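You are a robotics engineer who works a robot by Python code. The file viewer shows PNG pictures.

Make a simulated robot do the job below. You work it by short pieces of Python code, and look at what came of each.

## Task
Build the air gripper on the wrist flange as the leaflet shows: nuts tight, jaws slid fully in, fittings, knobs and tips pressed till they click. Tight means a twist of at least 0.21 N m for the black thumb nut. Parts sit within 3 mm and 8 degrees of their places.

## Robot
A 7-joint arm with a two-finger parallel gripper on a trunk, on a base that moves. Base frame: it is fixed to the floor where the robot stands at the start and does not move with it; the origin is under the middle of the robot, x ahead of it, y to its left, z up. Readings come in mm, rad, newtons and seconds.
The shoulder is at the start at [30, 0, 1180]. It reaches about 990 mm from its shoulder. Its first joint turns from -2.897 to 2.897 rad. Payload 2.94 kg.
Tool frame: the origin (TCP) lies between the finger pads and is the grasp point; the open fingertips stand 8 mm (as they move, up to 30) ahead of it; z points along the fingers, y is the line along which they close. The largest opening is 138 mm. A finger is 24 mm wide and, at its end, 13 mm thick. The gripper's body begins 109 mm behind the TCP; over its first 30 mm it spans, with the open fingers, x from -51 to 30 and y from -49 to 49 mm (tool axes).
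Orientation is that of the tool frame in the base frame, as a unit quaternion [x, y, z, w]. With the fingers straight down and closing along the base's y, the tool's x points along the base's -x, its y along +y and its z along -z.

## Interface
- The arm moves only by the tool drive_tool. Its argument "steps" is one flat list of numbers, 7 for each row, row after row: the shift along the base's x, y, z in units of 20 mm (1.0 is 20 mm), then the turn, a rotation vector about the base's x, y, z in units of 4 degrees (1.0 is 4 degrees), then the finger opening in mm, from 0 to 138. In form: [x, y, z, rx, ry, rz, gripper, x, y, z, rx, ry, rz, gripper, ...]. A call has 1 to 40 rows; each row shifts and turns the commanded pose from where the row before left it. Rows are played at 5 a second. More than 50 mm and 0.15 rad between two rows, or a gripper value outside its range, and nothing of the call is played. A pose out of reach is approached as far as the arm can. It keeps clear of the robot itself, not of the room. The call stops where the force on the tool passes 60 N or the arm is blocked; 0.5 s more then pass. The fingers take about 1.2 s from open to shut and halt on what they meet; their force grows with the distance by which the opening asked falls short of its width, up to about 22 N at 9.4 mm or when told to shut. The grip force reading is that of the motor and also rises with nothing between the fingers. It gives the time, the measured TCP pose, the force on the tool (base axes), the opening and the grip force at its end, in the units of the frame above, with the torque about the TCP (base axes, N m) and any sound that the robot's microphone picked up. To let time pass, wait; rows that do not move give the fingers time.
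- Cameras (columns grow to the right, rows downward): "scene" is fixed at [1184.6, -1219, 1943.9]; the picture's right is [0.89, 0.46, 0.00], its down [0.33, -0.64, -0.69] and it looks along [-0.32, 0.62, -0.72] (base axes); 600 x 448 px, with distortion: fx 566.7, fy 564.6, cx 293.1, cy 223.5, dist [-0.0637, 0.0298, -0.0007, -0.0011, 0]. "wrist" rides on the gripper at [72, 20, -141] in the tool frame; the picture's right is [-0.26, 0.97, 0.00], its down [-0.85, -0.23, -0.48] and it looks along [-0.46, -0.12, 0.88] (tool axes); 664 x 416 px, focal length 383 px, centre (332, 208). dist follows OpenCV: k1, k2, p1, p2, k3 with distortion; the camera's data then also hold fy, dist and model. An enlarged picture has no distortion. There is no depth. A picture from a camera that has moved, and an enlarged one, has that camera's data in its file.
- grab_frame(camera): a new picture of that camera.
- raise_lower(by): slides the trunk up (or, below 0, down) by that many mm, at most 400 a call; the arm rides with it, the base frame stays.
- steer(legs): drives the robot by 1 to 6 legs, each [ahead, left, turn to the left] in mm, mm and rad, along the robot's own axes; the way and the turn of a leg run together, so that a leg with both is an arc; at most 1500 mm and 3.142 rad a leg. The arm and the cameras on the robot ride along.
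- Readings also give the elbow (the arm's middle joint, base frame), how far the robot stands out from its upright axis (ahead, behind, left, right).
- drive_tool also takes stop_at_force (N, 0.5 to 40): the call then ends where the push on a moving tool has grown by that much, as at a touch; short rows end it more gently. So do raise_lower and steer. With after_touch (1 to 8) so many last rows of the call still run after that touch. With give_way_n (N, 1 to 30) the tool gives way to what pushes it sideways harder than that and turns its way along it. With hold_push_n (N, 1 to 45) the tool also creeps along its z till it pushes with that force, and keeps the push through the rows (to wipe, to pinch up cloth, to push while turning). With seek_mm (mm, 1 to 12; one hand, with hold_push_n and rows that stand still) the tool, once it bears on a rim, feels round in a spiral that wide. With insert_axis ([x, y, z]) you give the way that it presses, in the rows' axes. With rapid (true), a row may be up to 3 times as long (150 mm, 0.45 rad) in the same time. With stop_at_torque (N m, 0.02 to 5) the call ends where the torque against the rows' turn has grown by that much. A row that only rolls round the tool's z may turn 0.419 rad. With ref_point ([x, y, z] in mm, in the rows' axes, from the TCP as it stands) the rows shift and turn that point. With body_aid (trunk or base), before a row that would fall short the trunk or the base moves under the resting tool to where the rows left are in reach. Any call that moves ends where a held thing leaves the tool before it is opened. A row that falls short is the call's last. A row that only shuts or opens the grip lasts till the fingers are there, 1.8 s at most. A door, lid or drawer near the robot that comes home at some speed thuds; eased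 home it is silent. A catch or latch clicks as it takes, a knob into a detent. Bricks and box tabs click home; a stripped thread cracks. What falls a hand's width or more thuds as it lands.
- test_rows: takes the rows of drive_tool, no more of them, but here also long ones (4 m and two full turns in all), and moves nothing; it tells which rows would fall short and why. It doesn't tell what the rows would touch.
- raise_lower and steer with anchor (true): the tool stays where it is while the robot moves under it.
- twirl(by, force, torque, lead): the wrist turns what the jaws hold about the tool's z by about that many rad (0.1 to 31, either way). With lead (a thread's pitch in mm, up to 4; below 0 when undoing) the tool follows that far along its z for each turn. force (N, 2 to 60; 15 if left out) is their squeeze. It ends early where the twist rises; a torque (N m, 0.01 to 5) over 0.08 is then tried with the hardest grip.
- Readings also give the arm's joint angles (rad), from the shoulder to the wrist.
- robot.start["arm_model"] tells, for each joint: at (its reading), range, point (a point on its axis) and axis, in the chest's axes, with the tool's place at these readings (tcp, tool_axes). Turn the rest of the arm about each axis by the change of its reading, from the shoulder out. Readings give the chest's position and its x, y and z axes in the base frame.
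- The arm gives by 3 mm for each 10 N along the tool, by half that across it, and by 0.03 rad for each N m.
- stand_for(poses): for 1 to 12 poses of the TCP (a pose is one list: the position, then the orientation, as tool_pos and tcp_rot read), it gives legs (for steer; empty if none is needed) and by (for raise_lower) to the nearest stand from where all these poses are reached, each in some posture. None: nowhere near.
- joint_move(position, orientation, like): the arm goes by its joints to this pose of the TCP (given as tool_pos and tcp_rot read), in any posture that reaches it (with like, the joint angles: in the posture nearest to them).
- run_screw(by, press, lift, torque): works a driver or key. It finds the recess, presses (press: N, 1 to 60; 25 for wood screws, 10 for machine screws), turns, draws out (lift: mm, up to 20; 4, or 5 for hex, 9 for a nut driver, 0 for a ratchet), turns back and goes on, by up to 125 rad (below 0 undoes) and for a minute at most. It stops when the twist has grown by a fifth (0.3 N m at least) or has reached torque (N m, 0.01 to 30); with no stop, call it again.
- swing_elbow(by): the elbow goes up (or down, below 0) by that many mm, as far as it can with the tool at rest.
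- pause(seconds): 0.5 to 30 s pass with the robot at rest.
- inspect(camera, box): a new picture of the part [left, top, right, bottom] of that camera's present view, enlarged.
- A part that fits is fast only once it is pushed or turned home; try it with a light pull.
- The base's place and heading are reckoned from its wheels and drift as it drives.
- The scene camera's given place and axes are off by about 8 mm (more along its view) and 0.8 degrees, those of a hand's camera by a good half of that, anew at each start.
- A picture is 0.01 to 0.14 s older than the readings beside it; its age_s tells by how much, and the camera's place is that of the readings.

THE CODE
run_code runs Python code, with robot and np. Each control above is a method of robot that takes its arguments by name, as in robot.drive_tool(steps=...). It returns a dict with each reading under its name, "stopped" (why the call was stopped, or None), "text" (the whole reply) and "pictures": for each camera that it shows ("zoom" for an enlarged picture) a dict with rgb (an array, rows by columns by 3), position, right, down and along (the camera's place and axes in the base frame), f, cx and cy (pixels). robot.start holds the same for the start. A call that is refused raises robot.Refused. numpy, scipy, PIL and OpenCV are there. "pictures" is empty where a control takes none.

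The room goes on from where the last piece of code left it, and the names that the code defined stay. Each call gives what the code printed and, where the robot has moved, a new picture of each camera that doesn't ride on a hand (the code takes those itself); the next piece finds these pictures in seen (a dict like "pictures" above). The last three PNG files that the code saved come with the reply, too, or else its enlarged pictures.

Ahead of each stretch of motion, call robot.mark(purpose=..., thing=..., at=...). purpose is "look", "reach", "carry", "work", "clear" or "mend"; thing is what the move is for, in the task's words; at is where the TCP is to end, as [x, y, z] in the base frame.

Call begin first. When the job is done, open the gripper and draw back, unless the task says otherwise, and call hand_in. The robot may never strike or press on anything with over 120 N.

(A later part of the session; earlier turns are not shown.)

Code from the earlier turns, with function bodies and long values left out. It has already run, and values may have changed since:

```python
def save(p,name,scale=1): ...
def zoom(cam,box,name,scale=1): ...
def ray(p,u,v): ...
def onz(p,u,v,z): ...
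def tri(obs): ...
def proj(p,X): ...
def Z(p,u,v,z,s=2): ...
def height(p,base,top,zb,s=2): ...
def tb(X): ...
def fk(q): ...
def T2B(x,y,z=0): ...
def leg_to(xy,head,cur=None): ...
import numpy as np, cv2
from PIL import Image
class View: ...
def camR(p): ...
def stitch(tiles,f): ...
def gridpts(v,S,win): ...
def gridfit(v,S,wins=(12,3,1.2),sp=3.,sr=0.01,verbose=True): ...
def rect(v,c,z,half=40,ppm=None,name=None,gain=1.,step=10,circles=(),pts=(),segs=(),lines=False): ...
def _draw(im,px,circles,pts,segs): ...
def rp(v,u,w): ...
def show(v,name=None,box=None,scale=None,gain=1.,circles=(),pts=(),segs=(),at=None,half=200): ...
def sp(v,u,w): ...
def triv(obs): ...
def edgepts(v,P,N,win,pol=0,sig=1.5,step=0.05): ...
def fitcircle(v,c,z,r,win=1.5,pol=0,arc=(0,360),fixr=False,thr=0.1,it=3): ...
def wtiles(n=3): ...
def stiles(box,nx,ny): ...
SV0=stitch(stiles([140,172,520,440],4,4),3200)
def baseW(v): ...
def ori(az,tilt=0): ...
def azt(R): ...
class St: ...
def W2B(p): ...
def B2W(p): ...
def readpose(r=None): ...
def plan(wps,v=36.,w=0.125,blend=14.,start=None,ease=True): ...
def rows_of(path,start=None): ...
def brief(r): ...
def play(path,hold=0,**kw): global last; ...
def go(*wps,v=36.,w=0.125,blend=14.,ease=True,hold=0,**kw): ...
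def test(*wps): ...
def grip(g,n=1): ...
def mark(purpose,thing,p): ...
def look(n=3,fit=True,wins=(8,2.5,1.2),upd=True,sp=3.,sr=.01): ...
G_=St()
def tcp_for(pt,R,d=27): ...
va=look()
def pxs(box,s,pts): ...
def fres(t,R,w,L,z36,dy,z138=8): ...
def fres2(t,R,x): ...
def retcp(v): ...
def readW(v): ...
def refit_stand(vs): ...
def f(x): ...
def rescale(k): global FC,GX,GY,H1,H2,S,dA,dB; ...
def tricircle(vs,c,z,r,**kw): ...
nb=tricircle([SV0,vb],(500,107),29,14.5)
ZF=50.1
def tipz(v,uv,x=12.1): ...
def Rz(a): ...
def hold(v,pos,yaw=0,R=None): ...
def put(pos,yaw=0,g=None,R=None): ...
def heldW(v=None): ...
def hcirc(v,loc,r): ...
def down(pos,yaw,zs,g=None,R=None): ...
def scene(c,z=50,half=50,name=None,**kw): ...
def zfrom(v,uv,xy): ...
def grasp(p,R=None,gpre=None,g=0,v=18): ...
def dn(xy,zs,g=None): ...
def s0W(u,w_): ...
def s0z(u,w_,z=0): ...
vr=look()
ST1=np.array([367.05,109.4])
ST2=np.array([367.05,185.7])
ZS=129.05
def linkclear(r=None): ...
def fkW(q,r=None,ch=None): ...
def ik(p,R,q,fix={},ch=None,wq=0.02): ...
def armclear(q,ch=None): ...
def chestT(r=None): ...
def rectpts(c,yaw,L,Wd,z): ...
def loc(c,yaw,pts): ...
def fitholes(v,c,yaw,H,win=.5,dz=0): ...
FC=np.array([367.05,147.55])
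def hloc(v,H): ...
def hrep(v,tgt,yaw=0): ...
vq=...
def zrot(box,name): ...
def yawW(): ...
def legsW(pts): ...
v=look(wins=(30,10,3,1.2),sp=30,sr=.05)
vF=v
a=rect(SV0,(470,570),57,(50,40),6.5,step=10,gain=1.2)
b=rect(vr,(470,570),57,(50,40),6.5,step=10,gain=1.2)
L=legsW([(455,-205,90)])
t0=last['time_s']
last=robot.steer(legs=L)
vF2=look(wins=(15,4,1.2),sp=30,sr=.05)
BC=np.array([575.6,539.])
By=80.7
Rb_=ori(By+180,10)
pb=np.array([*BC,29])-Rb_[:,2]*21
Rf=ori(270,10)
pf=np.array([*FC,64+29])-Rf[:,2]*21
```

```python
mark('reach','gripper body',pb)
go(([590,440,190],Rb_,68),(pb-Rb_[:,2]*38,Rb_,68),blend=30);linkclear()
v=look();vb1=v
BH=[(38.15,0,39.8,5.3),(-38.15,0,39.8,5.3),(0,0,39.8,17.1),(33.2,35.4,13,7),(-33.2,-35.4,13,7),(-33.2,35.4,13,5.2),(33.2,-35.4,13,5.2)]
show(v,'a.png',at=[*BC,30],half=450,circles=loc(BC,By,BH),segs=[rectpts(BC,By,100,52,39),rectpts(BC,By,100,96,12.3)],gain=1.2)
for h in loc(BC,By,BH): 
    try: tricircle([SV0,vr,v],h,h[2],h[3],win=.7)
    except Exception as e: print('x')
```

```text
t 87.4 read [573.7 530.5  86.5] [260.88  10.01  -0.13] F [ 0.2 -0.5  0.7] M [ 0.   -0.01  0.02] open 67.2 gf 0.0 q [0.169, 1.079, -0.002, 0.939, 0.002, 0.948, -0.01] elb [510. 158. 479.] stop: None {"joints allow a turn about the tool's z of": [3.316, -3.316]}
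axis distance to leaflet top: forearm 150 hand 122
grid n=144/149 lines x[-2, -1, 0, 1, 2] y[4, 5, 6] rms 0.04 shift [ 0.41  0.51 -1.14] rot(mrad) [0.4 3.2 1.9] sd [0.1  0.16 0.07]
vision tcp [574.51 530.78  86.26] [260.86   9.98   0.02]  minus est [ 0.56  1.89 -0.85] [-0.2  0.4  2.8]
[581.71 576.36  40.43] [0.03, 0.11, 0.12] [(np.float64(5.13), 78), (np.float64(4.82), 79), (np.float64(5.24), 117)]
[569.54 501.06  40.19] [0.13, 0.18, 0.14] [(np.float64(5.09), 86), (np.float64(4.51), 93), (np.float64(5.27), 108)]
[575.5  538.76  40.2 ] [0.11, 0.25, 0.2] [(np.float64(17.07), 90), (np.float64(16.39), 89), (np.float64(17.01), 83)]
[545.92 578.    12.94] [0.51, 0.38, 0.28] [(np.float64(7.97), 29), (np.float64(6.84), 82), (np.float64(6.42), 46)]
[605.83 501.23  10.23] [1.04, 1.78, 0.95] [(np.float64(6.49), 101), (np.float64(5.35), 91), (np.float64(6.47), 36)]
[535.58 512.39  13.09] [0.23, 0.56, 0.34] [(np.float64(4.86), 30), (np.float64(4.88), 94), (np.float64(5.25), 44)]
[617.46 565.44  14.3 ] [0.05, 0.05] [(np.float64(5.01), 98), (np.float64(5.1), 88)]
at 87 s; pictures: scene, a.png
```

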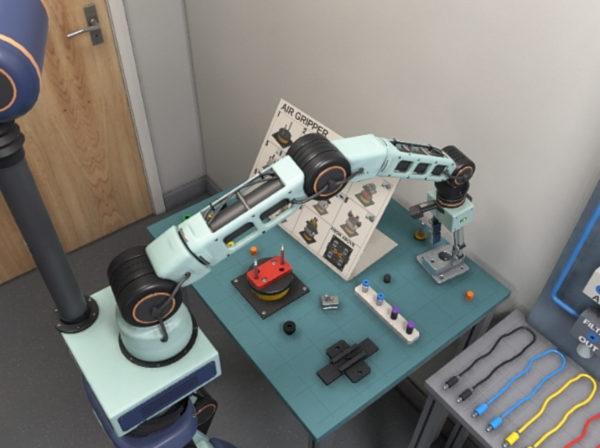

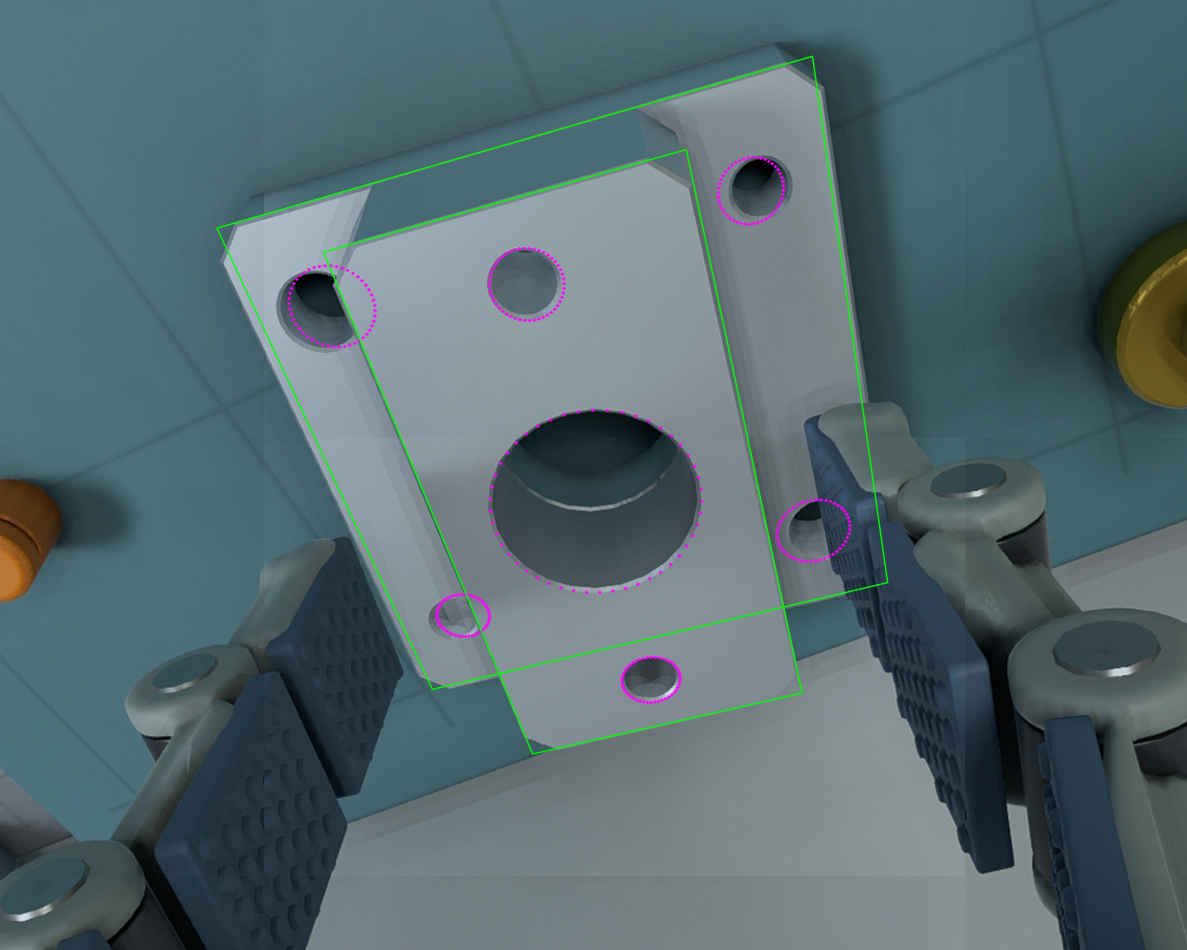

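```python
BC=np.array([575.6,538.75]);By=80.8
BH=[(38.15,0,40.15,5.27),(-38.15,0,40.15,5.27),(0,0,40.15,17.05),(33.1,36.2,14,7),(-33.1,-36.2,14,7),(-33.1,36.2,14,5.25),(33.1,-36.2,14,5.25)]
pb=np.array([*BC,30])-G_.Rt[:,2]*21
grasp(pb,gpre=63)
v=look();vg=v
x=fitholes(v,BC,By,BH[:3],.8)
show(v,'a.png',at=[*BC,30],half=500,circles=loc(x,x[2],BH),gain=1.2)
```

```text
t 89.8 read [573.5 533.1  51.4] [260.87   9.95  -0.23] F [ 0.1 -0.6  1.2] M [-0.02 -0.21 -0.07] open 51.7 gf 21.6 q [0.168, 1.143, -0.003, 0.916, 0.002, 0.906, -0.009] elb [509. 166. 453.] stop: None {'mean force': [0.19, 0.12, 0.11], "joints allow a turn about the tool's z of": [3.316, -3.316]}
grid n=114/120 lines x[-1, 0, 1, 2] y[4, 5, 6] rms 0.03 shift [ 1.69  2.2  -0.67] rot(mrad) [-0.4  4.2  2.1] sd [0.09 0.15 0.08]
vision tcp [574.45 534.18  50.84] [260.9   10.06   0.03]  minus est [-0.58 -0.97  0.16] [ 1.3 -0.   0.6]
3 [575.37 538.82  80.95] 0.06
at 90 s; pictures: scene, a.png
```

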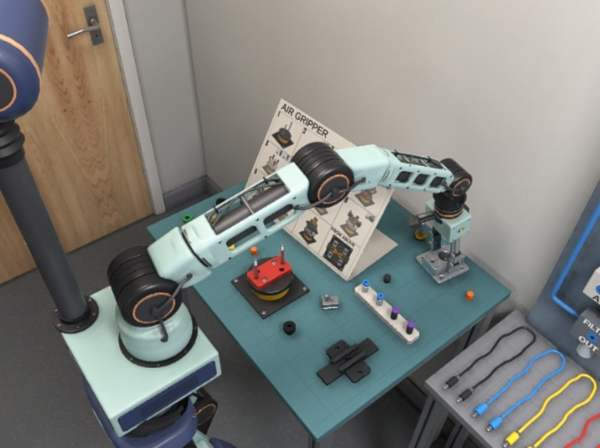

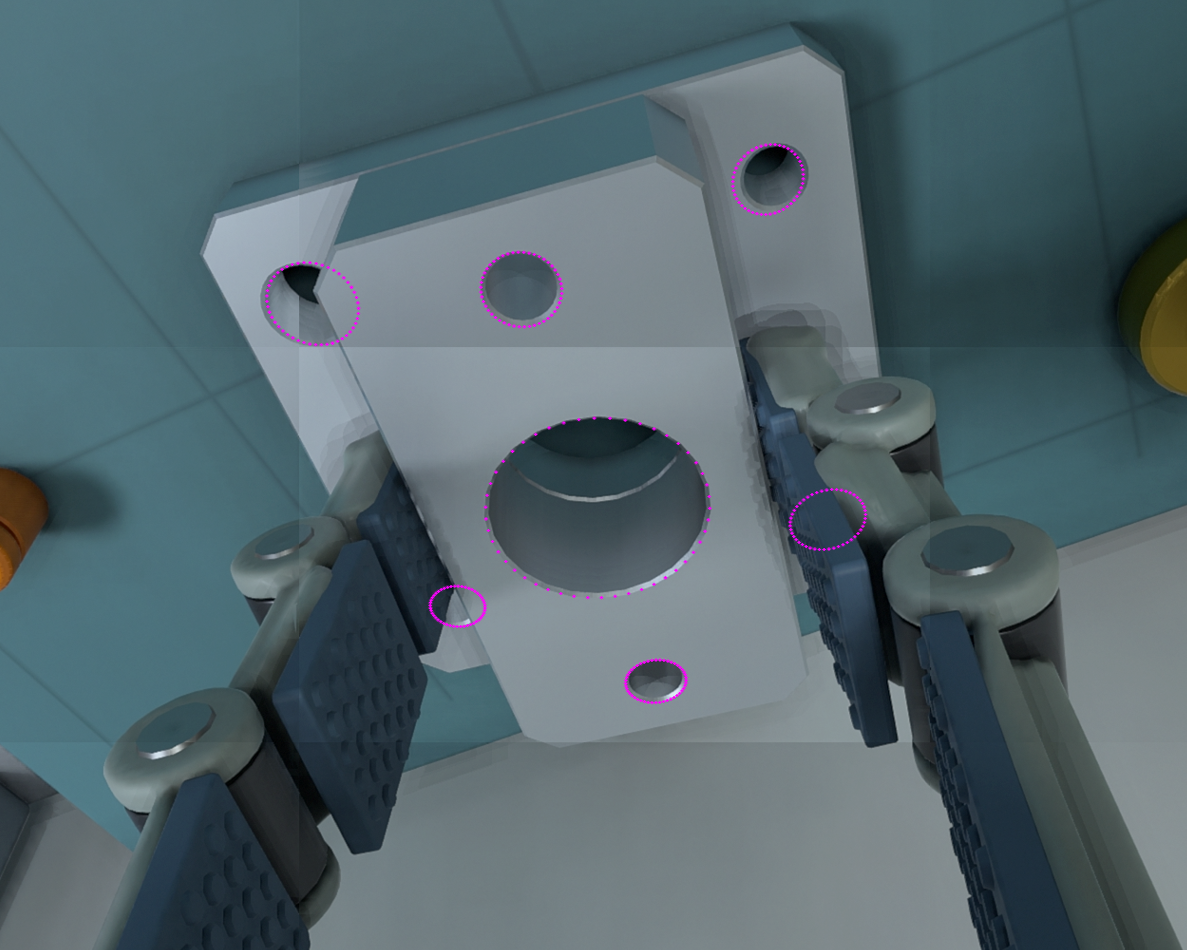

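```python
hold(vg,[x[0],x[1],0],x[2]);ZR=ZF+14
mark('carry','gripper body',put([*FC,ZR],90)[0])
go(put([575,537,45],x[2]),put([572,470,115],82),put([545,250,155],86),put([420,160,162],90),put([*FC,158],90),put([*FC,ZS+5],90),blend=20)
v=look();hrep(v,[*FC,ZS],90)
show(v,'a.png',at=heldW(v)[0]+[0,0,30],half=500,circles=hloc(v,BH),gain=1.2)
sv=scene(FC,140,70,'s.png',circles=hloc(v,BH),gain=1.1)
```

```text
held at [ 4.22 -0.21 50.89]
t 94.4 read [365.5 142.3 184. ] [269.53   9.93   0.1 ] F [ 0.5 -0.3 -5.3] M [-0.04 -0.03  0.  ] open 51.7 gf 21.6 q [-0.019, -0.03, 0.298, 2.456, -0.091, 0.55, 0.396] elb [ 446. -151.  698.] stop: None {"joints allow a turn about the tool's z of": [2.618, -3.316]}
grid n=600/616 lines x[-6, -5, -4, -1, 0, 1, 2] y[-1, 0, 1, 2, 3, 4, 5, 6] rms 0.05 shift [ 0.01 -2.02  0.36] rot(mrad) [1.3 1.1 1.8] sd [0.04 0.02 0.02]
vision tcp [366.35 140.52 185.76] [269.68   9.94   0.11]  minus est [-0.52 -2.29  0.87] [-2.   1.4 -4.8]
held - target [-0.57 -2.4   5.86] rot deg [-0.12  0.08 -0.28]
at 94 s; pictures: scene, a.png, s.png
```

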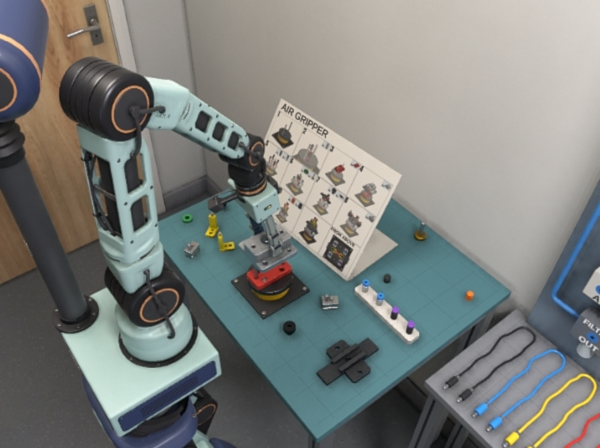

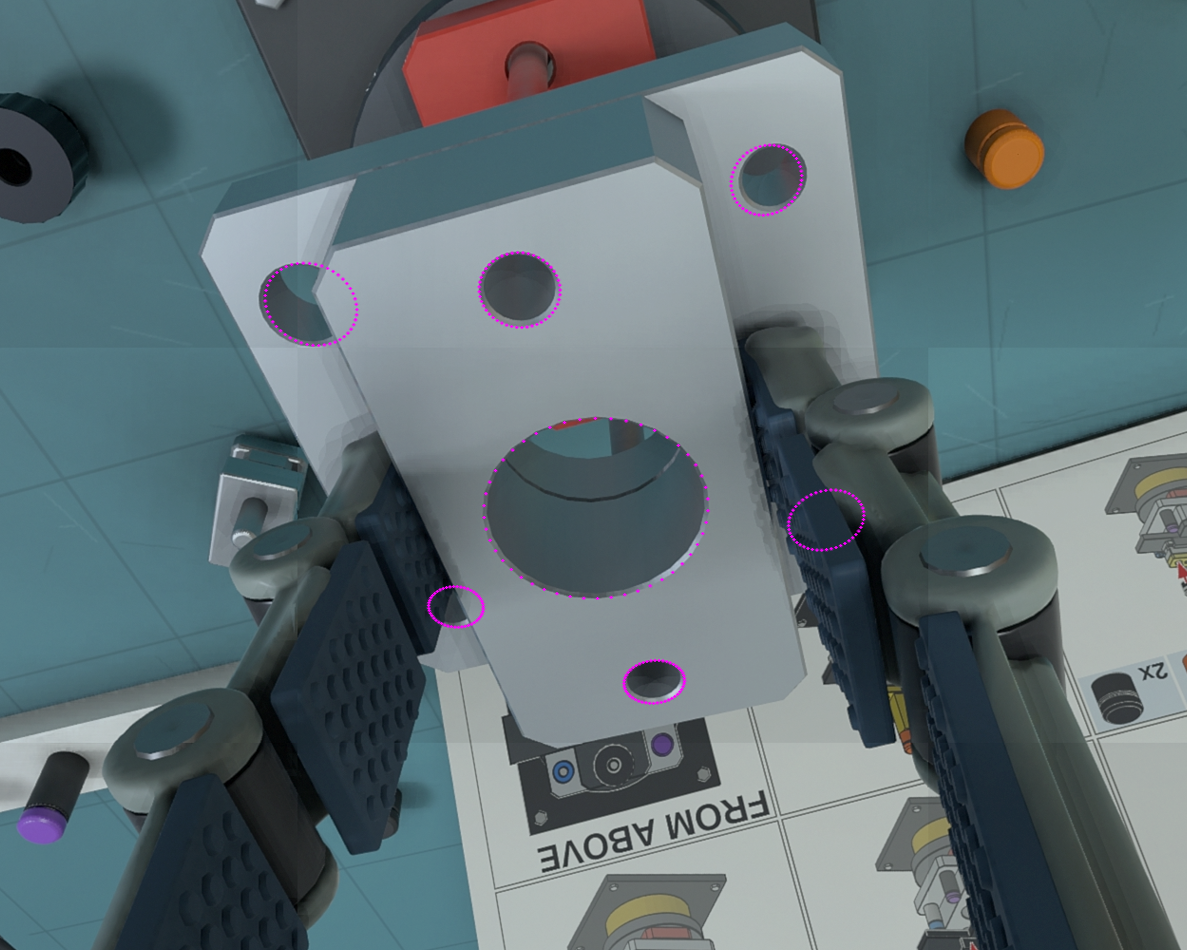

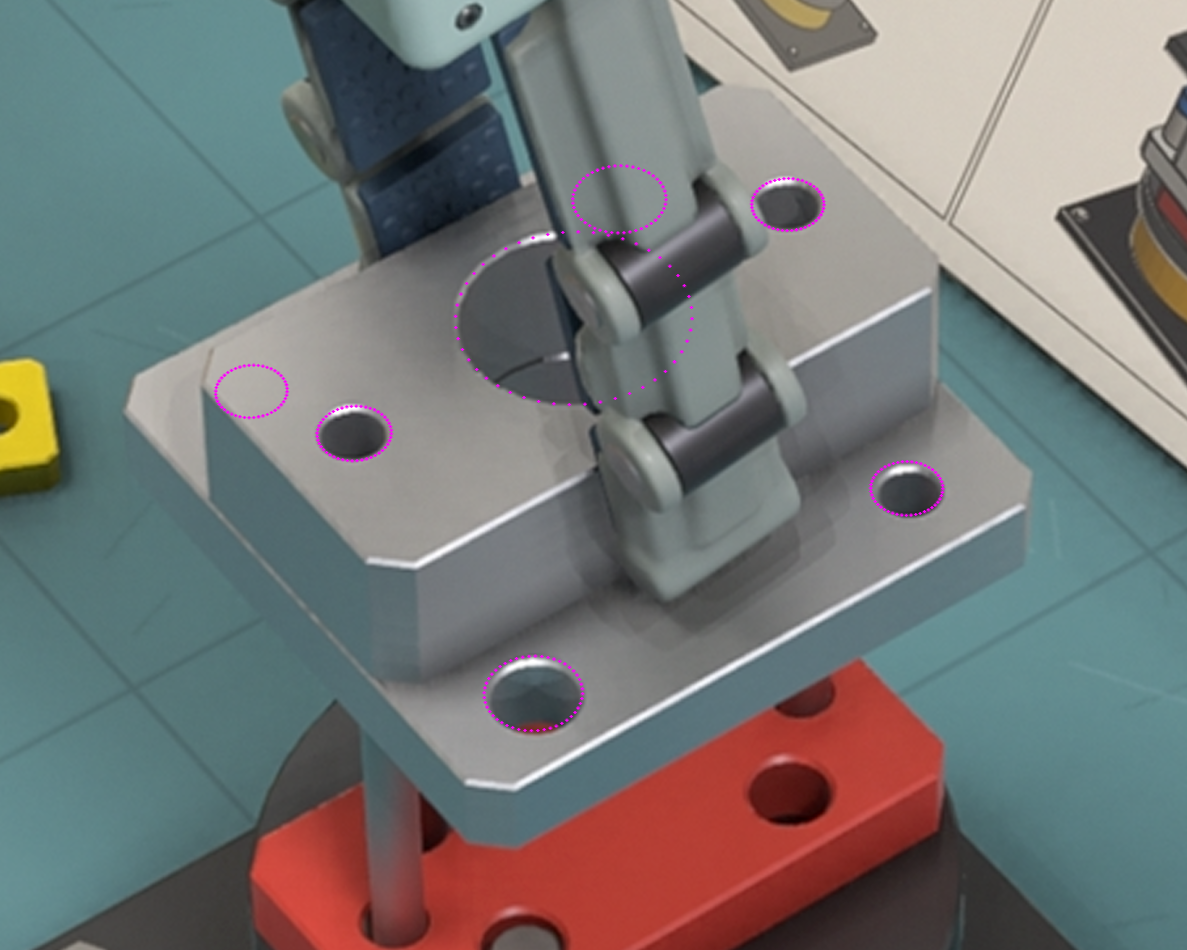

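```python
zs=np.r_[ZS+np.array([4,2.5,1,-1,-4]),np.arange(ZS-9,ZR+5,-5.),ZR+np.array([3,1,0,-1.5])]
play(down(FC,90,zs),stop_at_force=8)
v=look();hrep(v,[*FC,ZR],90)
show(v,'a.png',at=heldW(v)[0]+[0,0,30],half=500,circles=hloc(v,BH),gain=1.2)
sv=scene(FC,90,70,'s.png',circles=hloc(v,BH),gain=1.1)
```

```text
t 96.1 read [366.3 145.5 178.3] [269.91  10.16  -0.22] F [ 0.4 -0.8 -5.1] M [-0.06 -0.01 -0.01] open 51.7 gf 21.6 q [-0.017, -0.002, 0.298, 2.456, -0.115, 0.524, 0.414] elb [ 441. -141.  694.] stop: stopped in row 6: the force on the tool changed by as much as was asked; the commanded pose now lies on the row's line, as far along as the tool got {"joints allow a turn about the tool's z of": [2.443, -3.316], 'stopped in row 6': "the force on the tool changed by as much as was asked; the commanded pose now lies on the row's line, as far along as the tool got"}
grid n=585/594 lines x[-6, -5, -4, -1, 0, 1, 2] y[-1, 0, 1, 2, 3, 4, 5, 6] rms 0.05 shift [ 0.54 -1.18 -0.57] rot(mrad) [-1.1  1.5  0.9] sd [0.04 0.02 0.02]
vision tcp [366.75 144.29 178.71] [269.96  10.08  -0.04]  minus est [ 0.44 -1.21  0.42] [-1.4  3.1  0.9]
held - target [-0.05  1.49 63.77] rot deg [ 0.02 -0.08  0.01]
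at 96 s; pictures: scene, a.png, s.png
```

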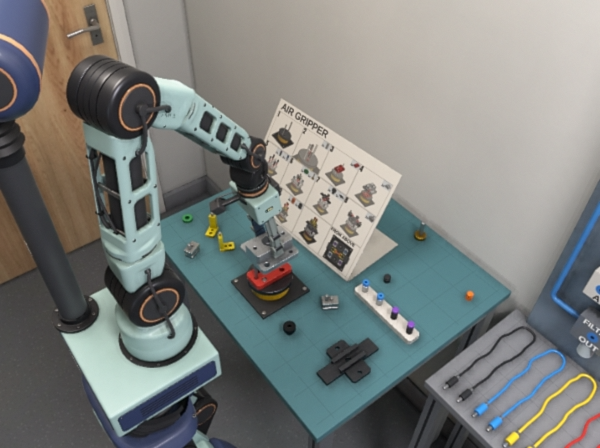

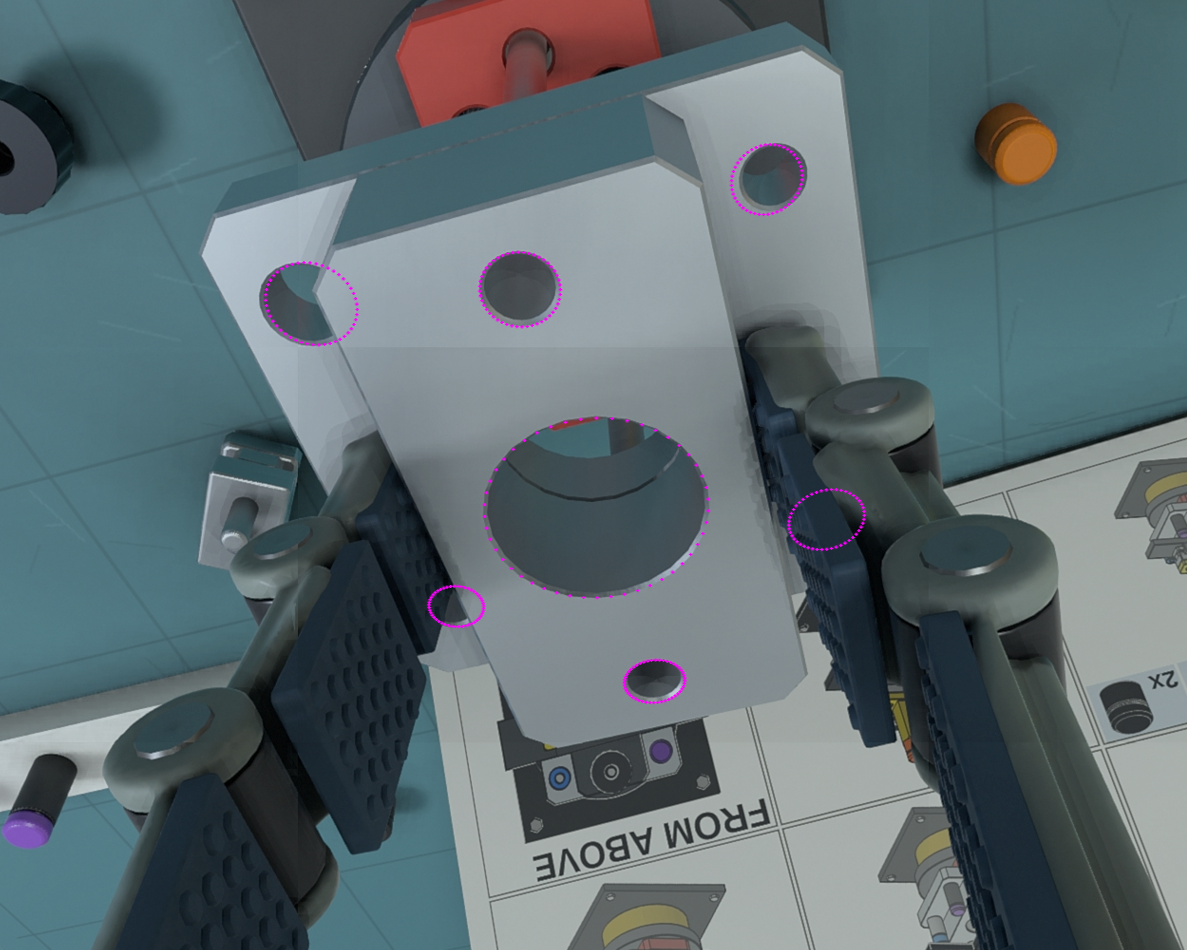

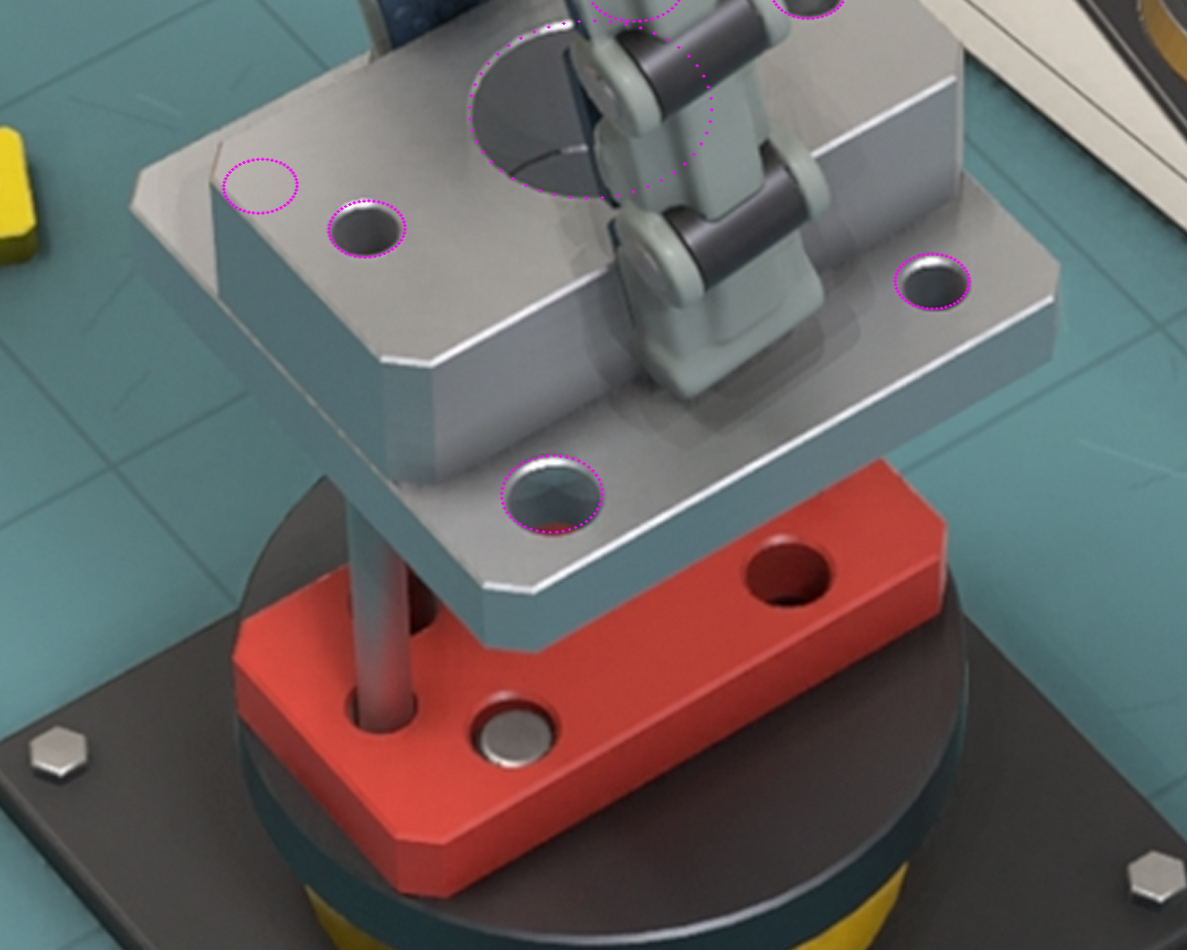

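```python
z0=heldW()[0][2]
zs=np.r_[z0+np.array([0,-0.7,-2,-4.5]),np.arange(z0-9,ZR+5,-5.),ZR+np.array([3,1,0,-1.5])]
play(dn(FC,zs),stop_at_force=10)
v=look();hrep(v,[*FC,ZR],90)
show(v,'a.png',at=heldW(v)[0]+[0,0,30],half=500,circles=hloc(v,BH),gain=1.2)
sv=scene(FC,90,70,'s.png',circles=hloc(v,BH),gain=1.1)
```

```text
t 100.0 read [367.5 143.1 115.4] [269.91  10.16  -0.22] F [-0.7  0.9 -2.3] M [-0.13 -0.02 -0.04] open 51.7 gf 21.6 q [-0.091, 0.183, 0.239, 2.515, -0.353, 0.298, 0.654] elb [436. -71. 683.] stop: None {"joints allow a turn about the tool's z of": [3.84, -4.538]}
grid n=485/501 lines x[-5, -4, -3, -1, 0, 1, 2] y[-1, 0, 1, 2, 3, 4, 5] rms 0.04 shift [ 1.32 -1.91 -0.8 ] rot(mrad) [-0.3  2.   2. ] sd [0.04 0.02 0.02]
vision tcp [366.6  142.31 115.03] [269.99  10.12  -0.02]  minus est [-0.2  -0.49  1.59] [0.7 0.4 0.5]
held - target [-0.22 -0.45  0.09] rot deg [ 0.06 -0.05  0.04]
at 100 s; pictures: scene, a.png, s.png
```

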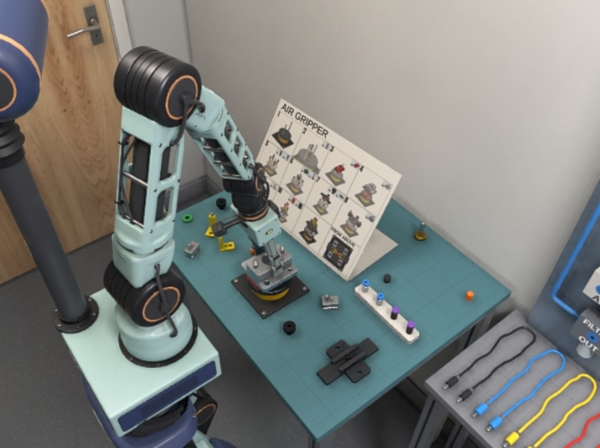

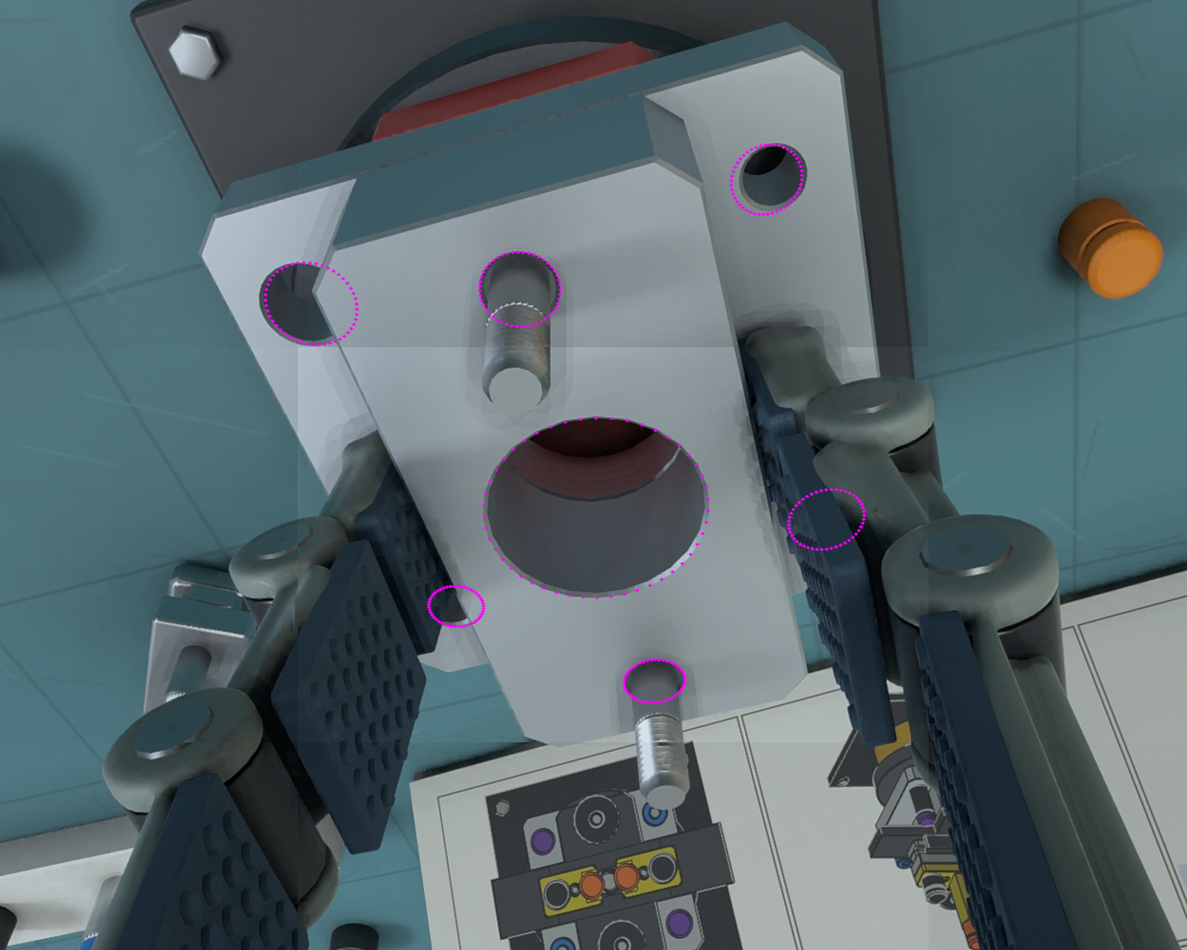

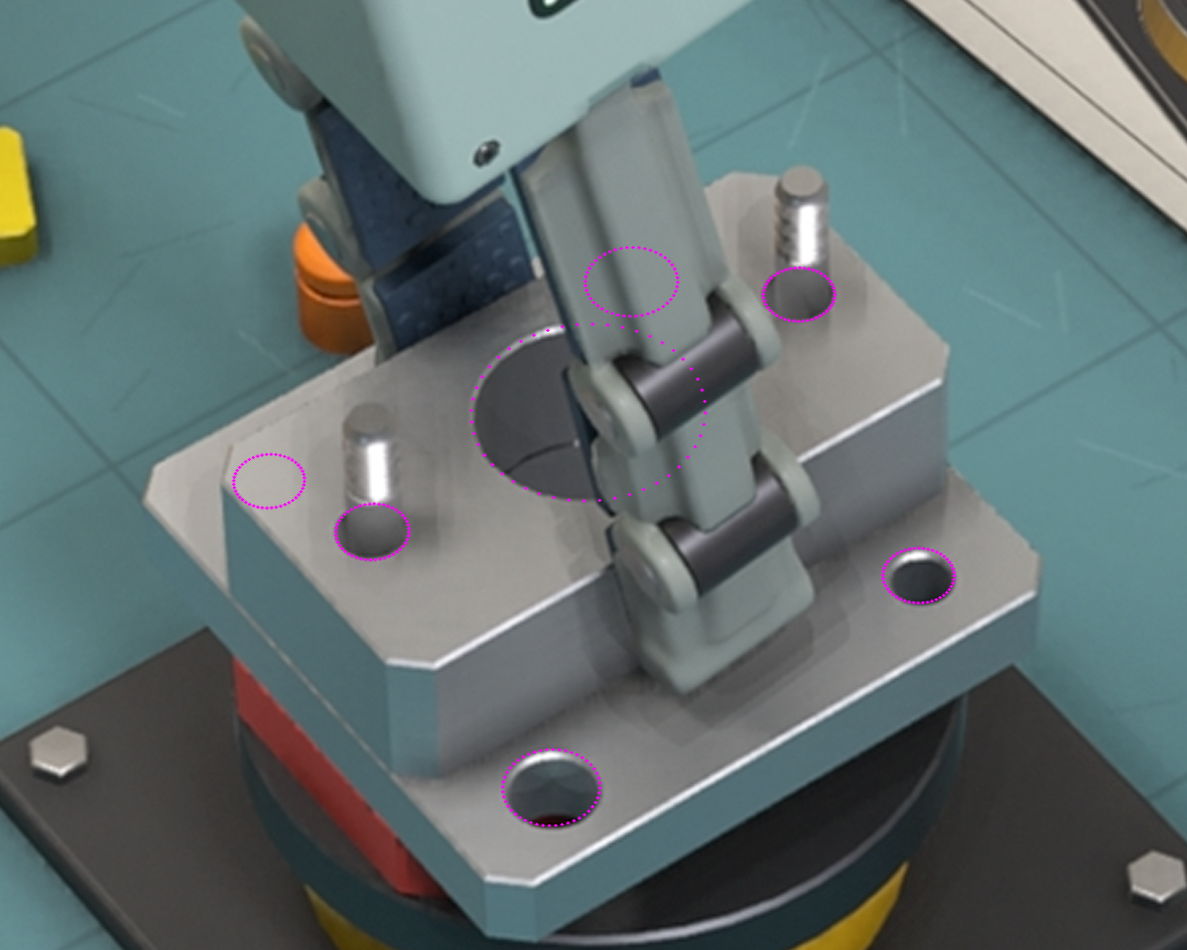

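```python
FT=[]
for c,vs in (((521,325),[SV0,va,vq,vr]),((571,325),[SV0,va,vq,vr]),((621,325),[SV0,va,vq,vF2,vF]),((671,325),[SV0,va,vq,vF2,vF])):
    pass
ims=[rect(vv,(595,325),44,(105,22),6,step=10,gain=1.1) for vv in (SV0,va,vq,vF2)]
Image.fromarray(np.vstack(ims)).save('a.png')
ims=[rect(vv,(595,325),14,(105,30),6,step=10,gain=1.0) for vv in (SV0,va,vF2)]
Image.fromarray(np.vstack(ims)).save('b.png')
```

```text
at 100 s; pictures: a.png, b.png
```

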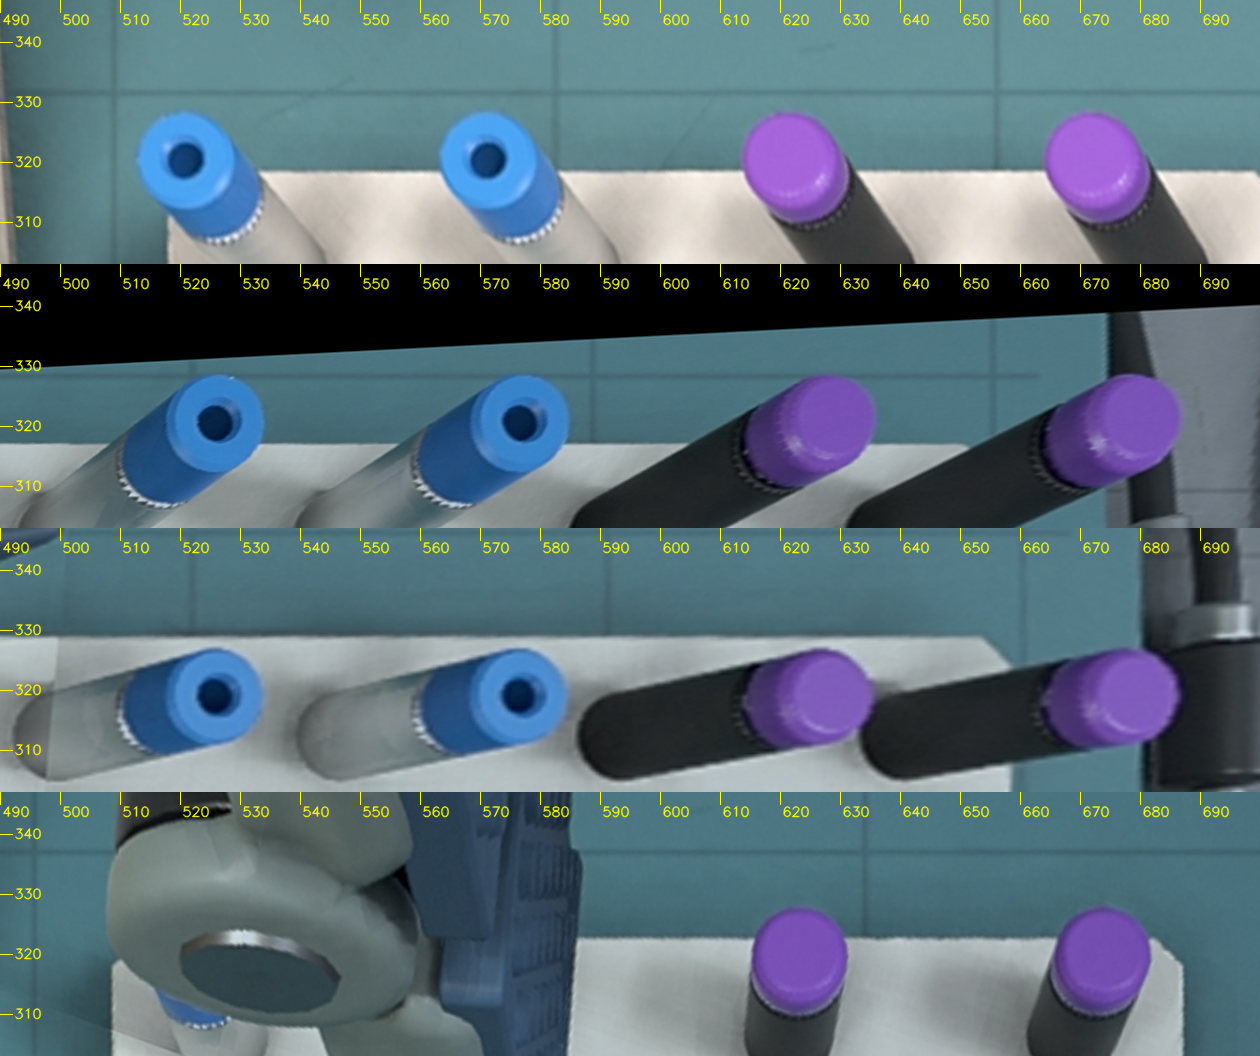

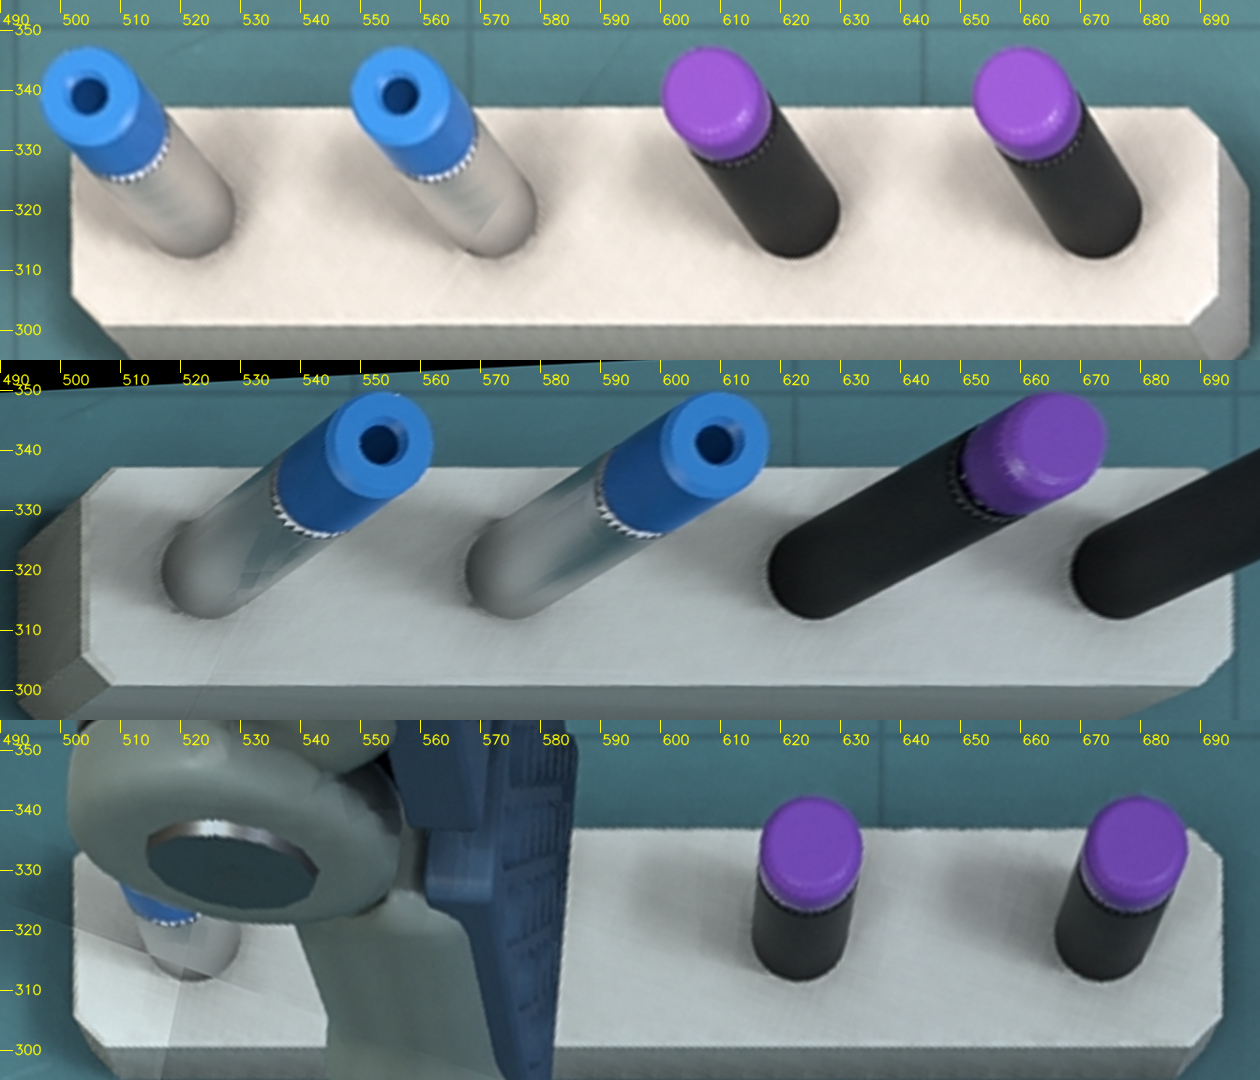

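```python
FT=[np.array([x_,318.7]) for x_ in (522.7,572.9,623.0,673.1)];ZK=15.0
ZP=ZR+14;ZB=ZR+40.15
p=G_.p.copy();R=G_.Rt.copy();R0=ori(360)
pg=np.array([*(FT[2]+[4.5,0]),ZK+41])
mark('clear','gripper body',p+[0,0,65])
play([(p+[0,0,1],R,62)]+plan([(p+[0,0,60],R,63),([385,150,190],ori(282,7),58)],start=(p+[0,0,1],R,62),blend=15))
vbody=look();xb=fitholes(vbody,FC,90,[(h[0],h[1],h[2]+ZR,h[3]) for h in BH[:3]],.8)
mark('reach','purple fitting',pg)
go(([520,240,175],ori(330,2),40),(pg+[0,0,62],R0,32),(pg+[0,0,30],R0,32),blend=25)
v=look();
show(v,'a.png',at=[*FT[2],40],half=330,circles=[(*f,47.3,7.3) for f in FT]+[(*f,ZK,8) for f in FT],gain=1.2)
for f in FT[1:]: 
    try: tricircle([SV0,va,vq,v],f,47.3,7.3,win=1)
    except Exception as e: print(e)
rect(vbody,FC,ZP,62,name='b.png',circles=[np.r_[l[:2],l[2]+ZR,l[3]] for l in loc(xb,xb[2],BH)])
```

```text
t 101.9 read [385.1 149.9 188.3] [281.97   7.03  -0.28] F [-0.4 -0.7  0.3] M [-0.02  0.03 -0.02] open 58.1 gf 0.1 q [0.051, 0.002, 0.262, 2.405, -0.009, 0.613, 0.009] elb [ 448. -135.  700.] stop: None {"joints allow a turn about the tool's z of": [2.967, -2.967]}
grid n=639/655 lines x[-6, -5, -4, -3, -2, -1, 0, 1, 2] y[0, 1, 2, 3, 4, 5, 6] rms 0.05 shift [ 0.06 -1.24 -0.45] rot(mrad) [-0.7  0.6  0.8] sd [0.04 0.03 0.02]
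vision tcp [386.54 149.83 188.92] [282.09   7.01  -0.13]  minus est [ 1.54 -0.17 -1.08] [ 0.6 -2.1  1.6]
3 [367.12 146.99  89.98] 0.04
t 105.2 read [627.  320.5  86.6] [359.97   0.14  -0.09] F [0.2 0.5 0.3] M [ 0.03 -0.02  0.03] open 32.7 gf 0.0 q [0.503, 0.703, 0.216, 1.698, -0.195, 0.761, -1.763] elb [573.  59. 588.] stop: None {"joints allow a turn about the tool's z of": [5.585, -1.92]}
grid n=496/508 lines x[-2, -1, 0, 1, 2] y[0, 1, 2, 3, 4, 5, 6] rms 0.05 shift [ 0.67 -0.66 -1.37] rot(mrad) [-1.6  0.1  2.1] sd [0.04 0.03 0.03]
vision tcp [628.01 320.24  86.41] [359.99   0.24   0.03]  minus est [0.51 1.54 0.41] [-0.6  4.2 -0.2]
[572.87 318.24  47.32] [0.04, 0.08, 0.11, 0.03] [(np.float64(8.03), 108), (np.float64(8.15), 81), (np.float64(7.99), 87), (np.float64(7.97), 112)]
[623.15 318.15  47.69] [0.07, 0.21, 0.19, 0.08] [(np.float64(7.87), 92), (np.float64(7.93), 62), (np.float64(7.92), 64), (np.float64(7.99), 117)]
[673.39 318.14  47.67] [0.06, 0.11, 0.06, 0.12] [(np.float64(7.89), 101), (np.float64(7.94), 81), (np.float64(8.27), 74), (np.float64(8.16), 95)]
at 105 s; pictures: scene, a.png, b.png
```

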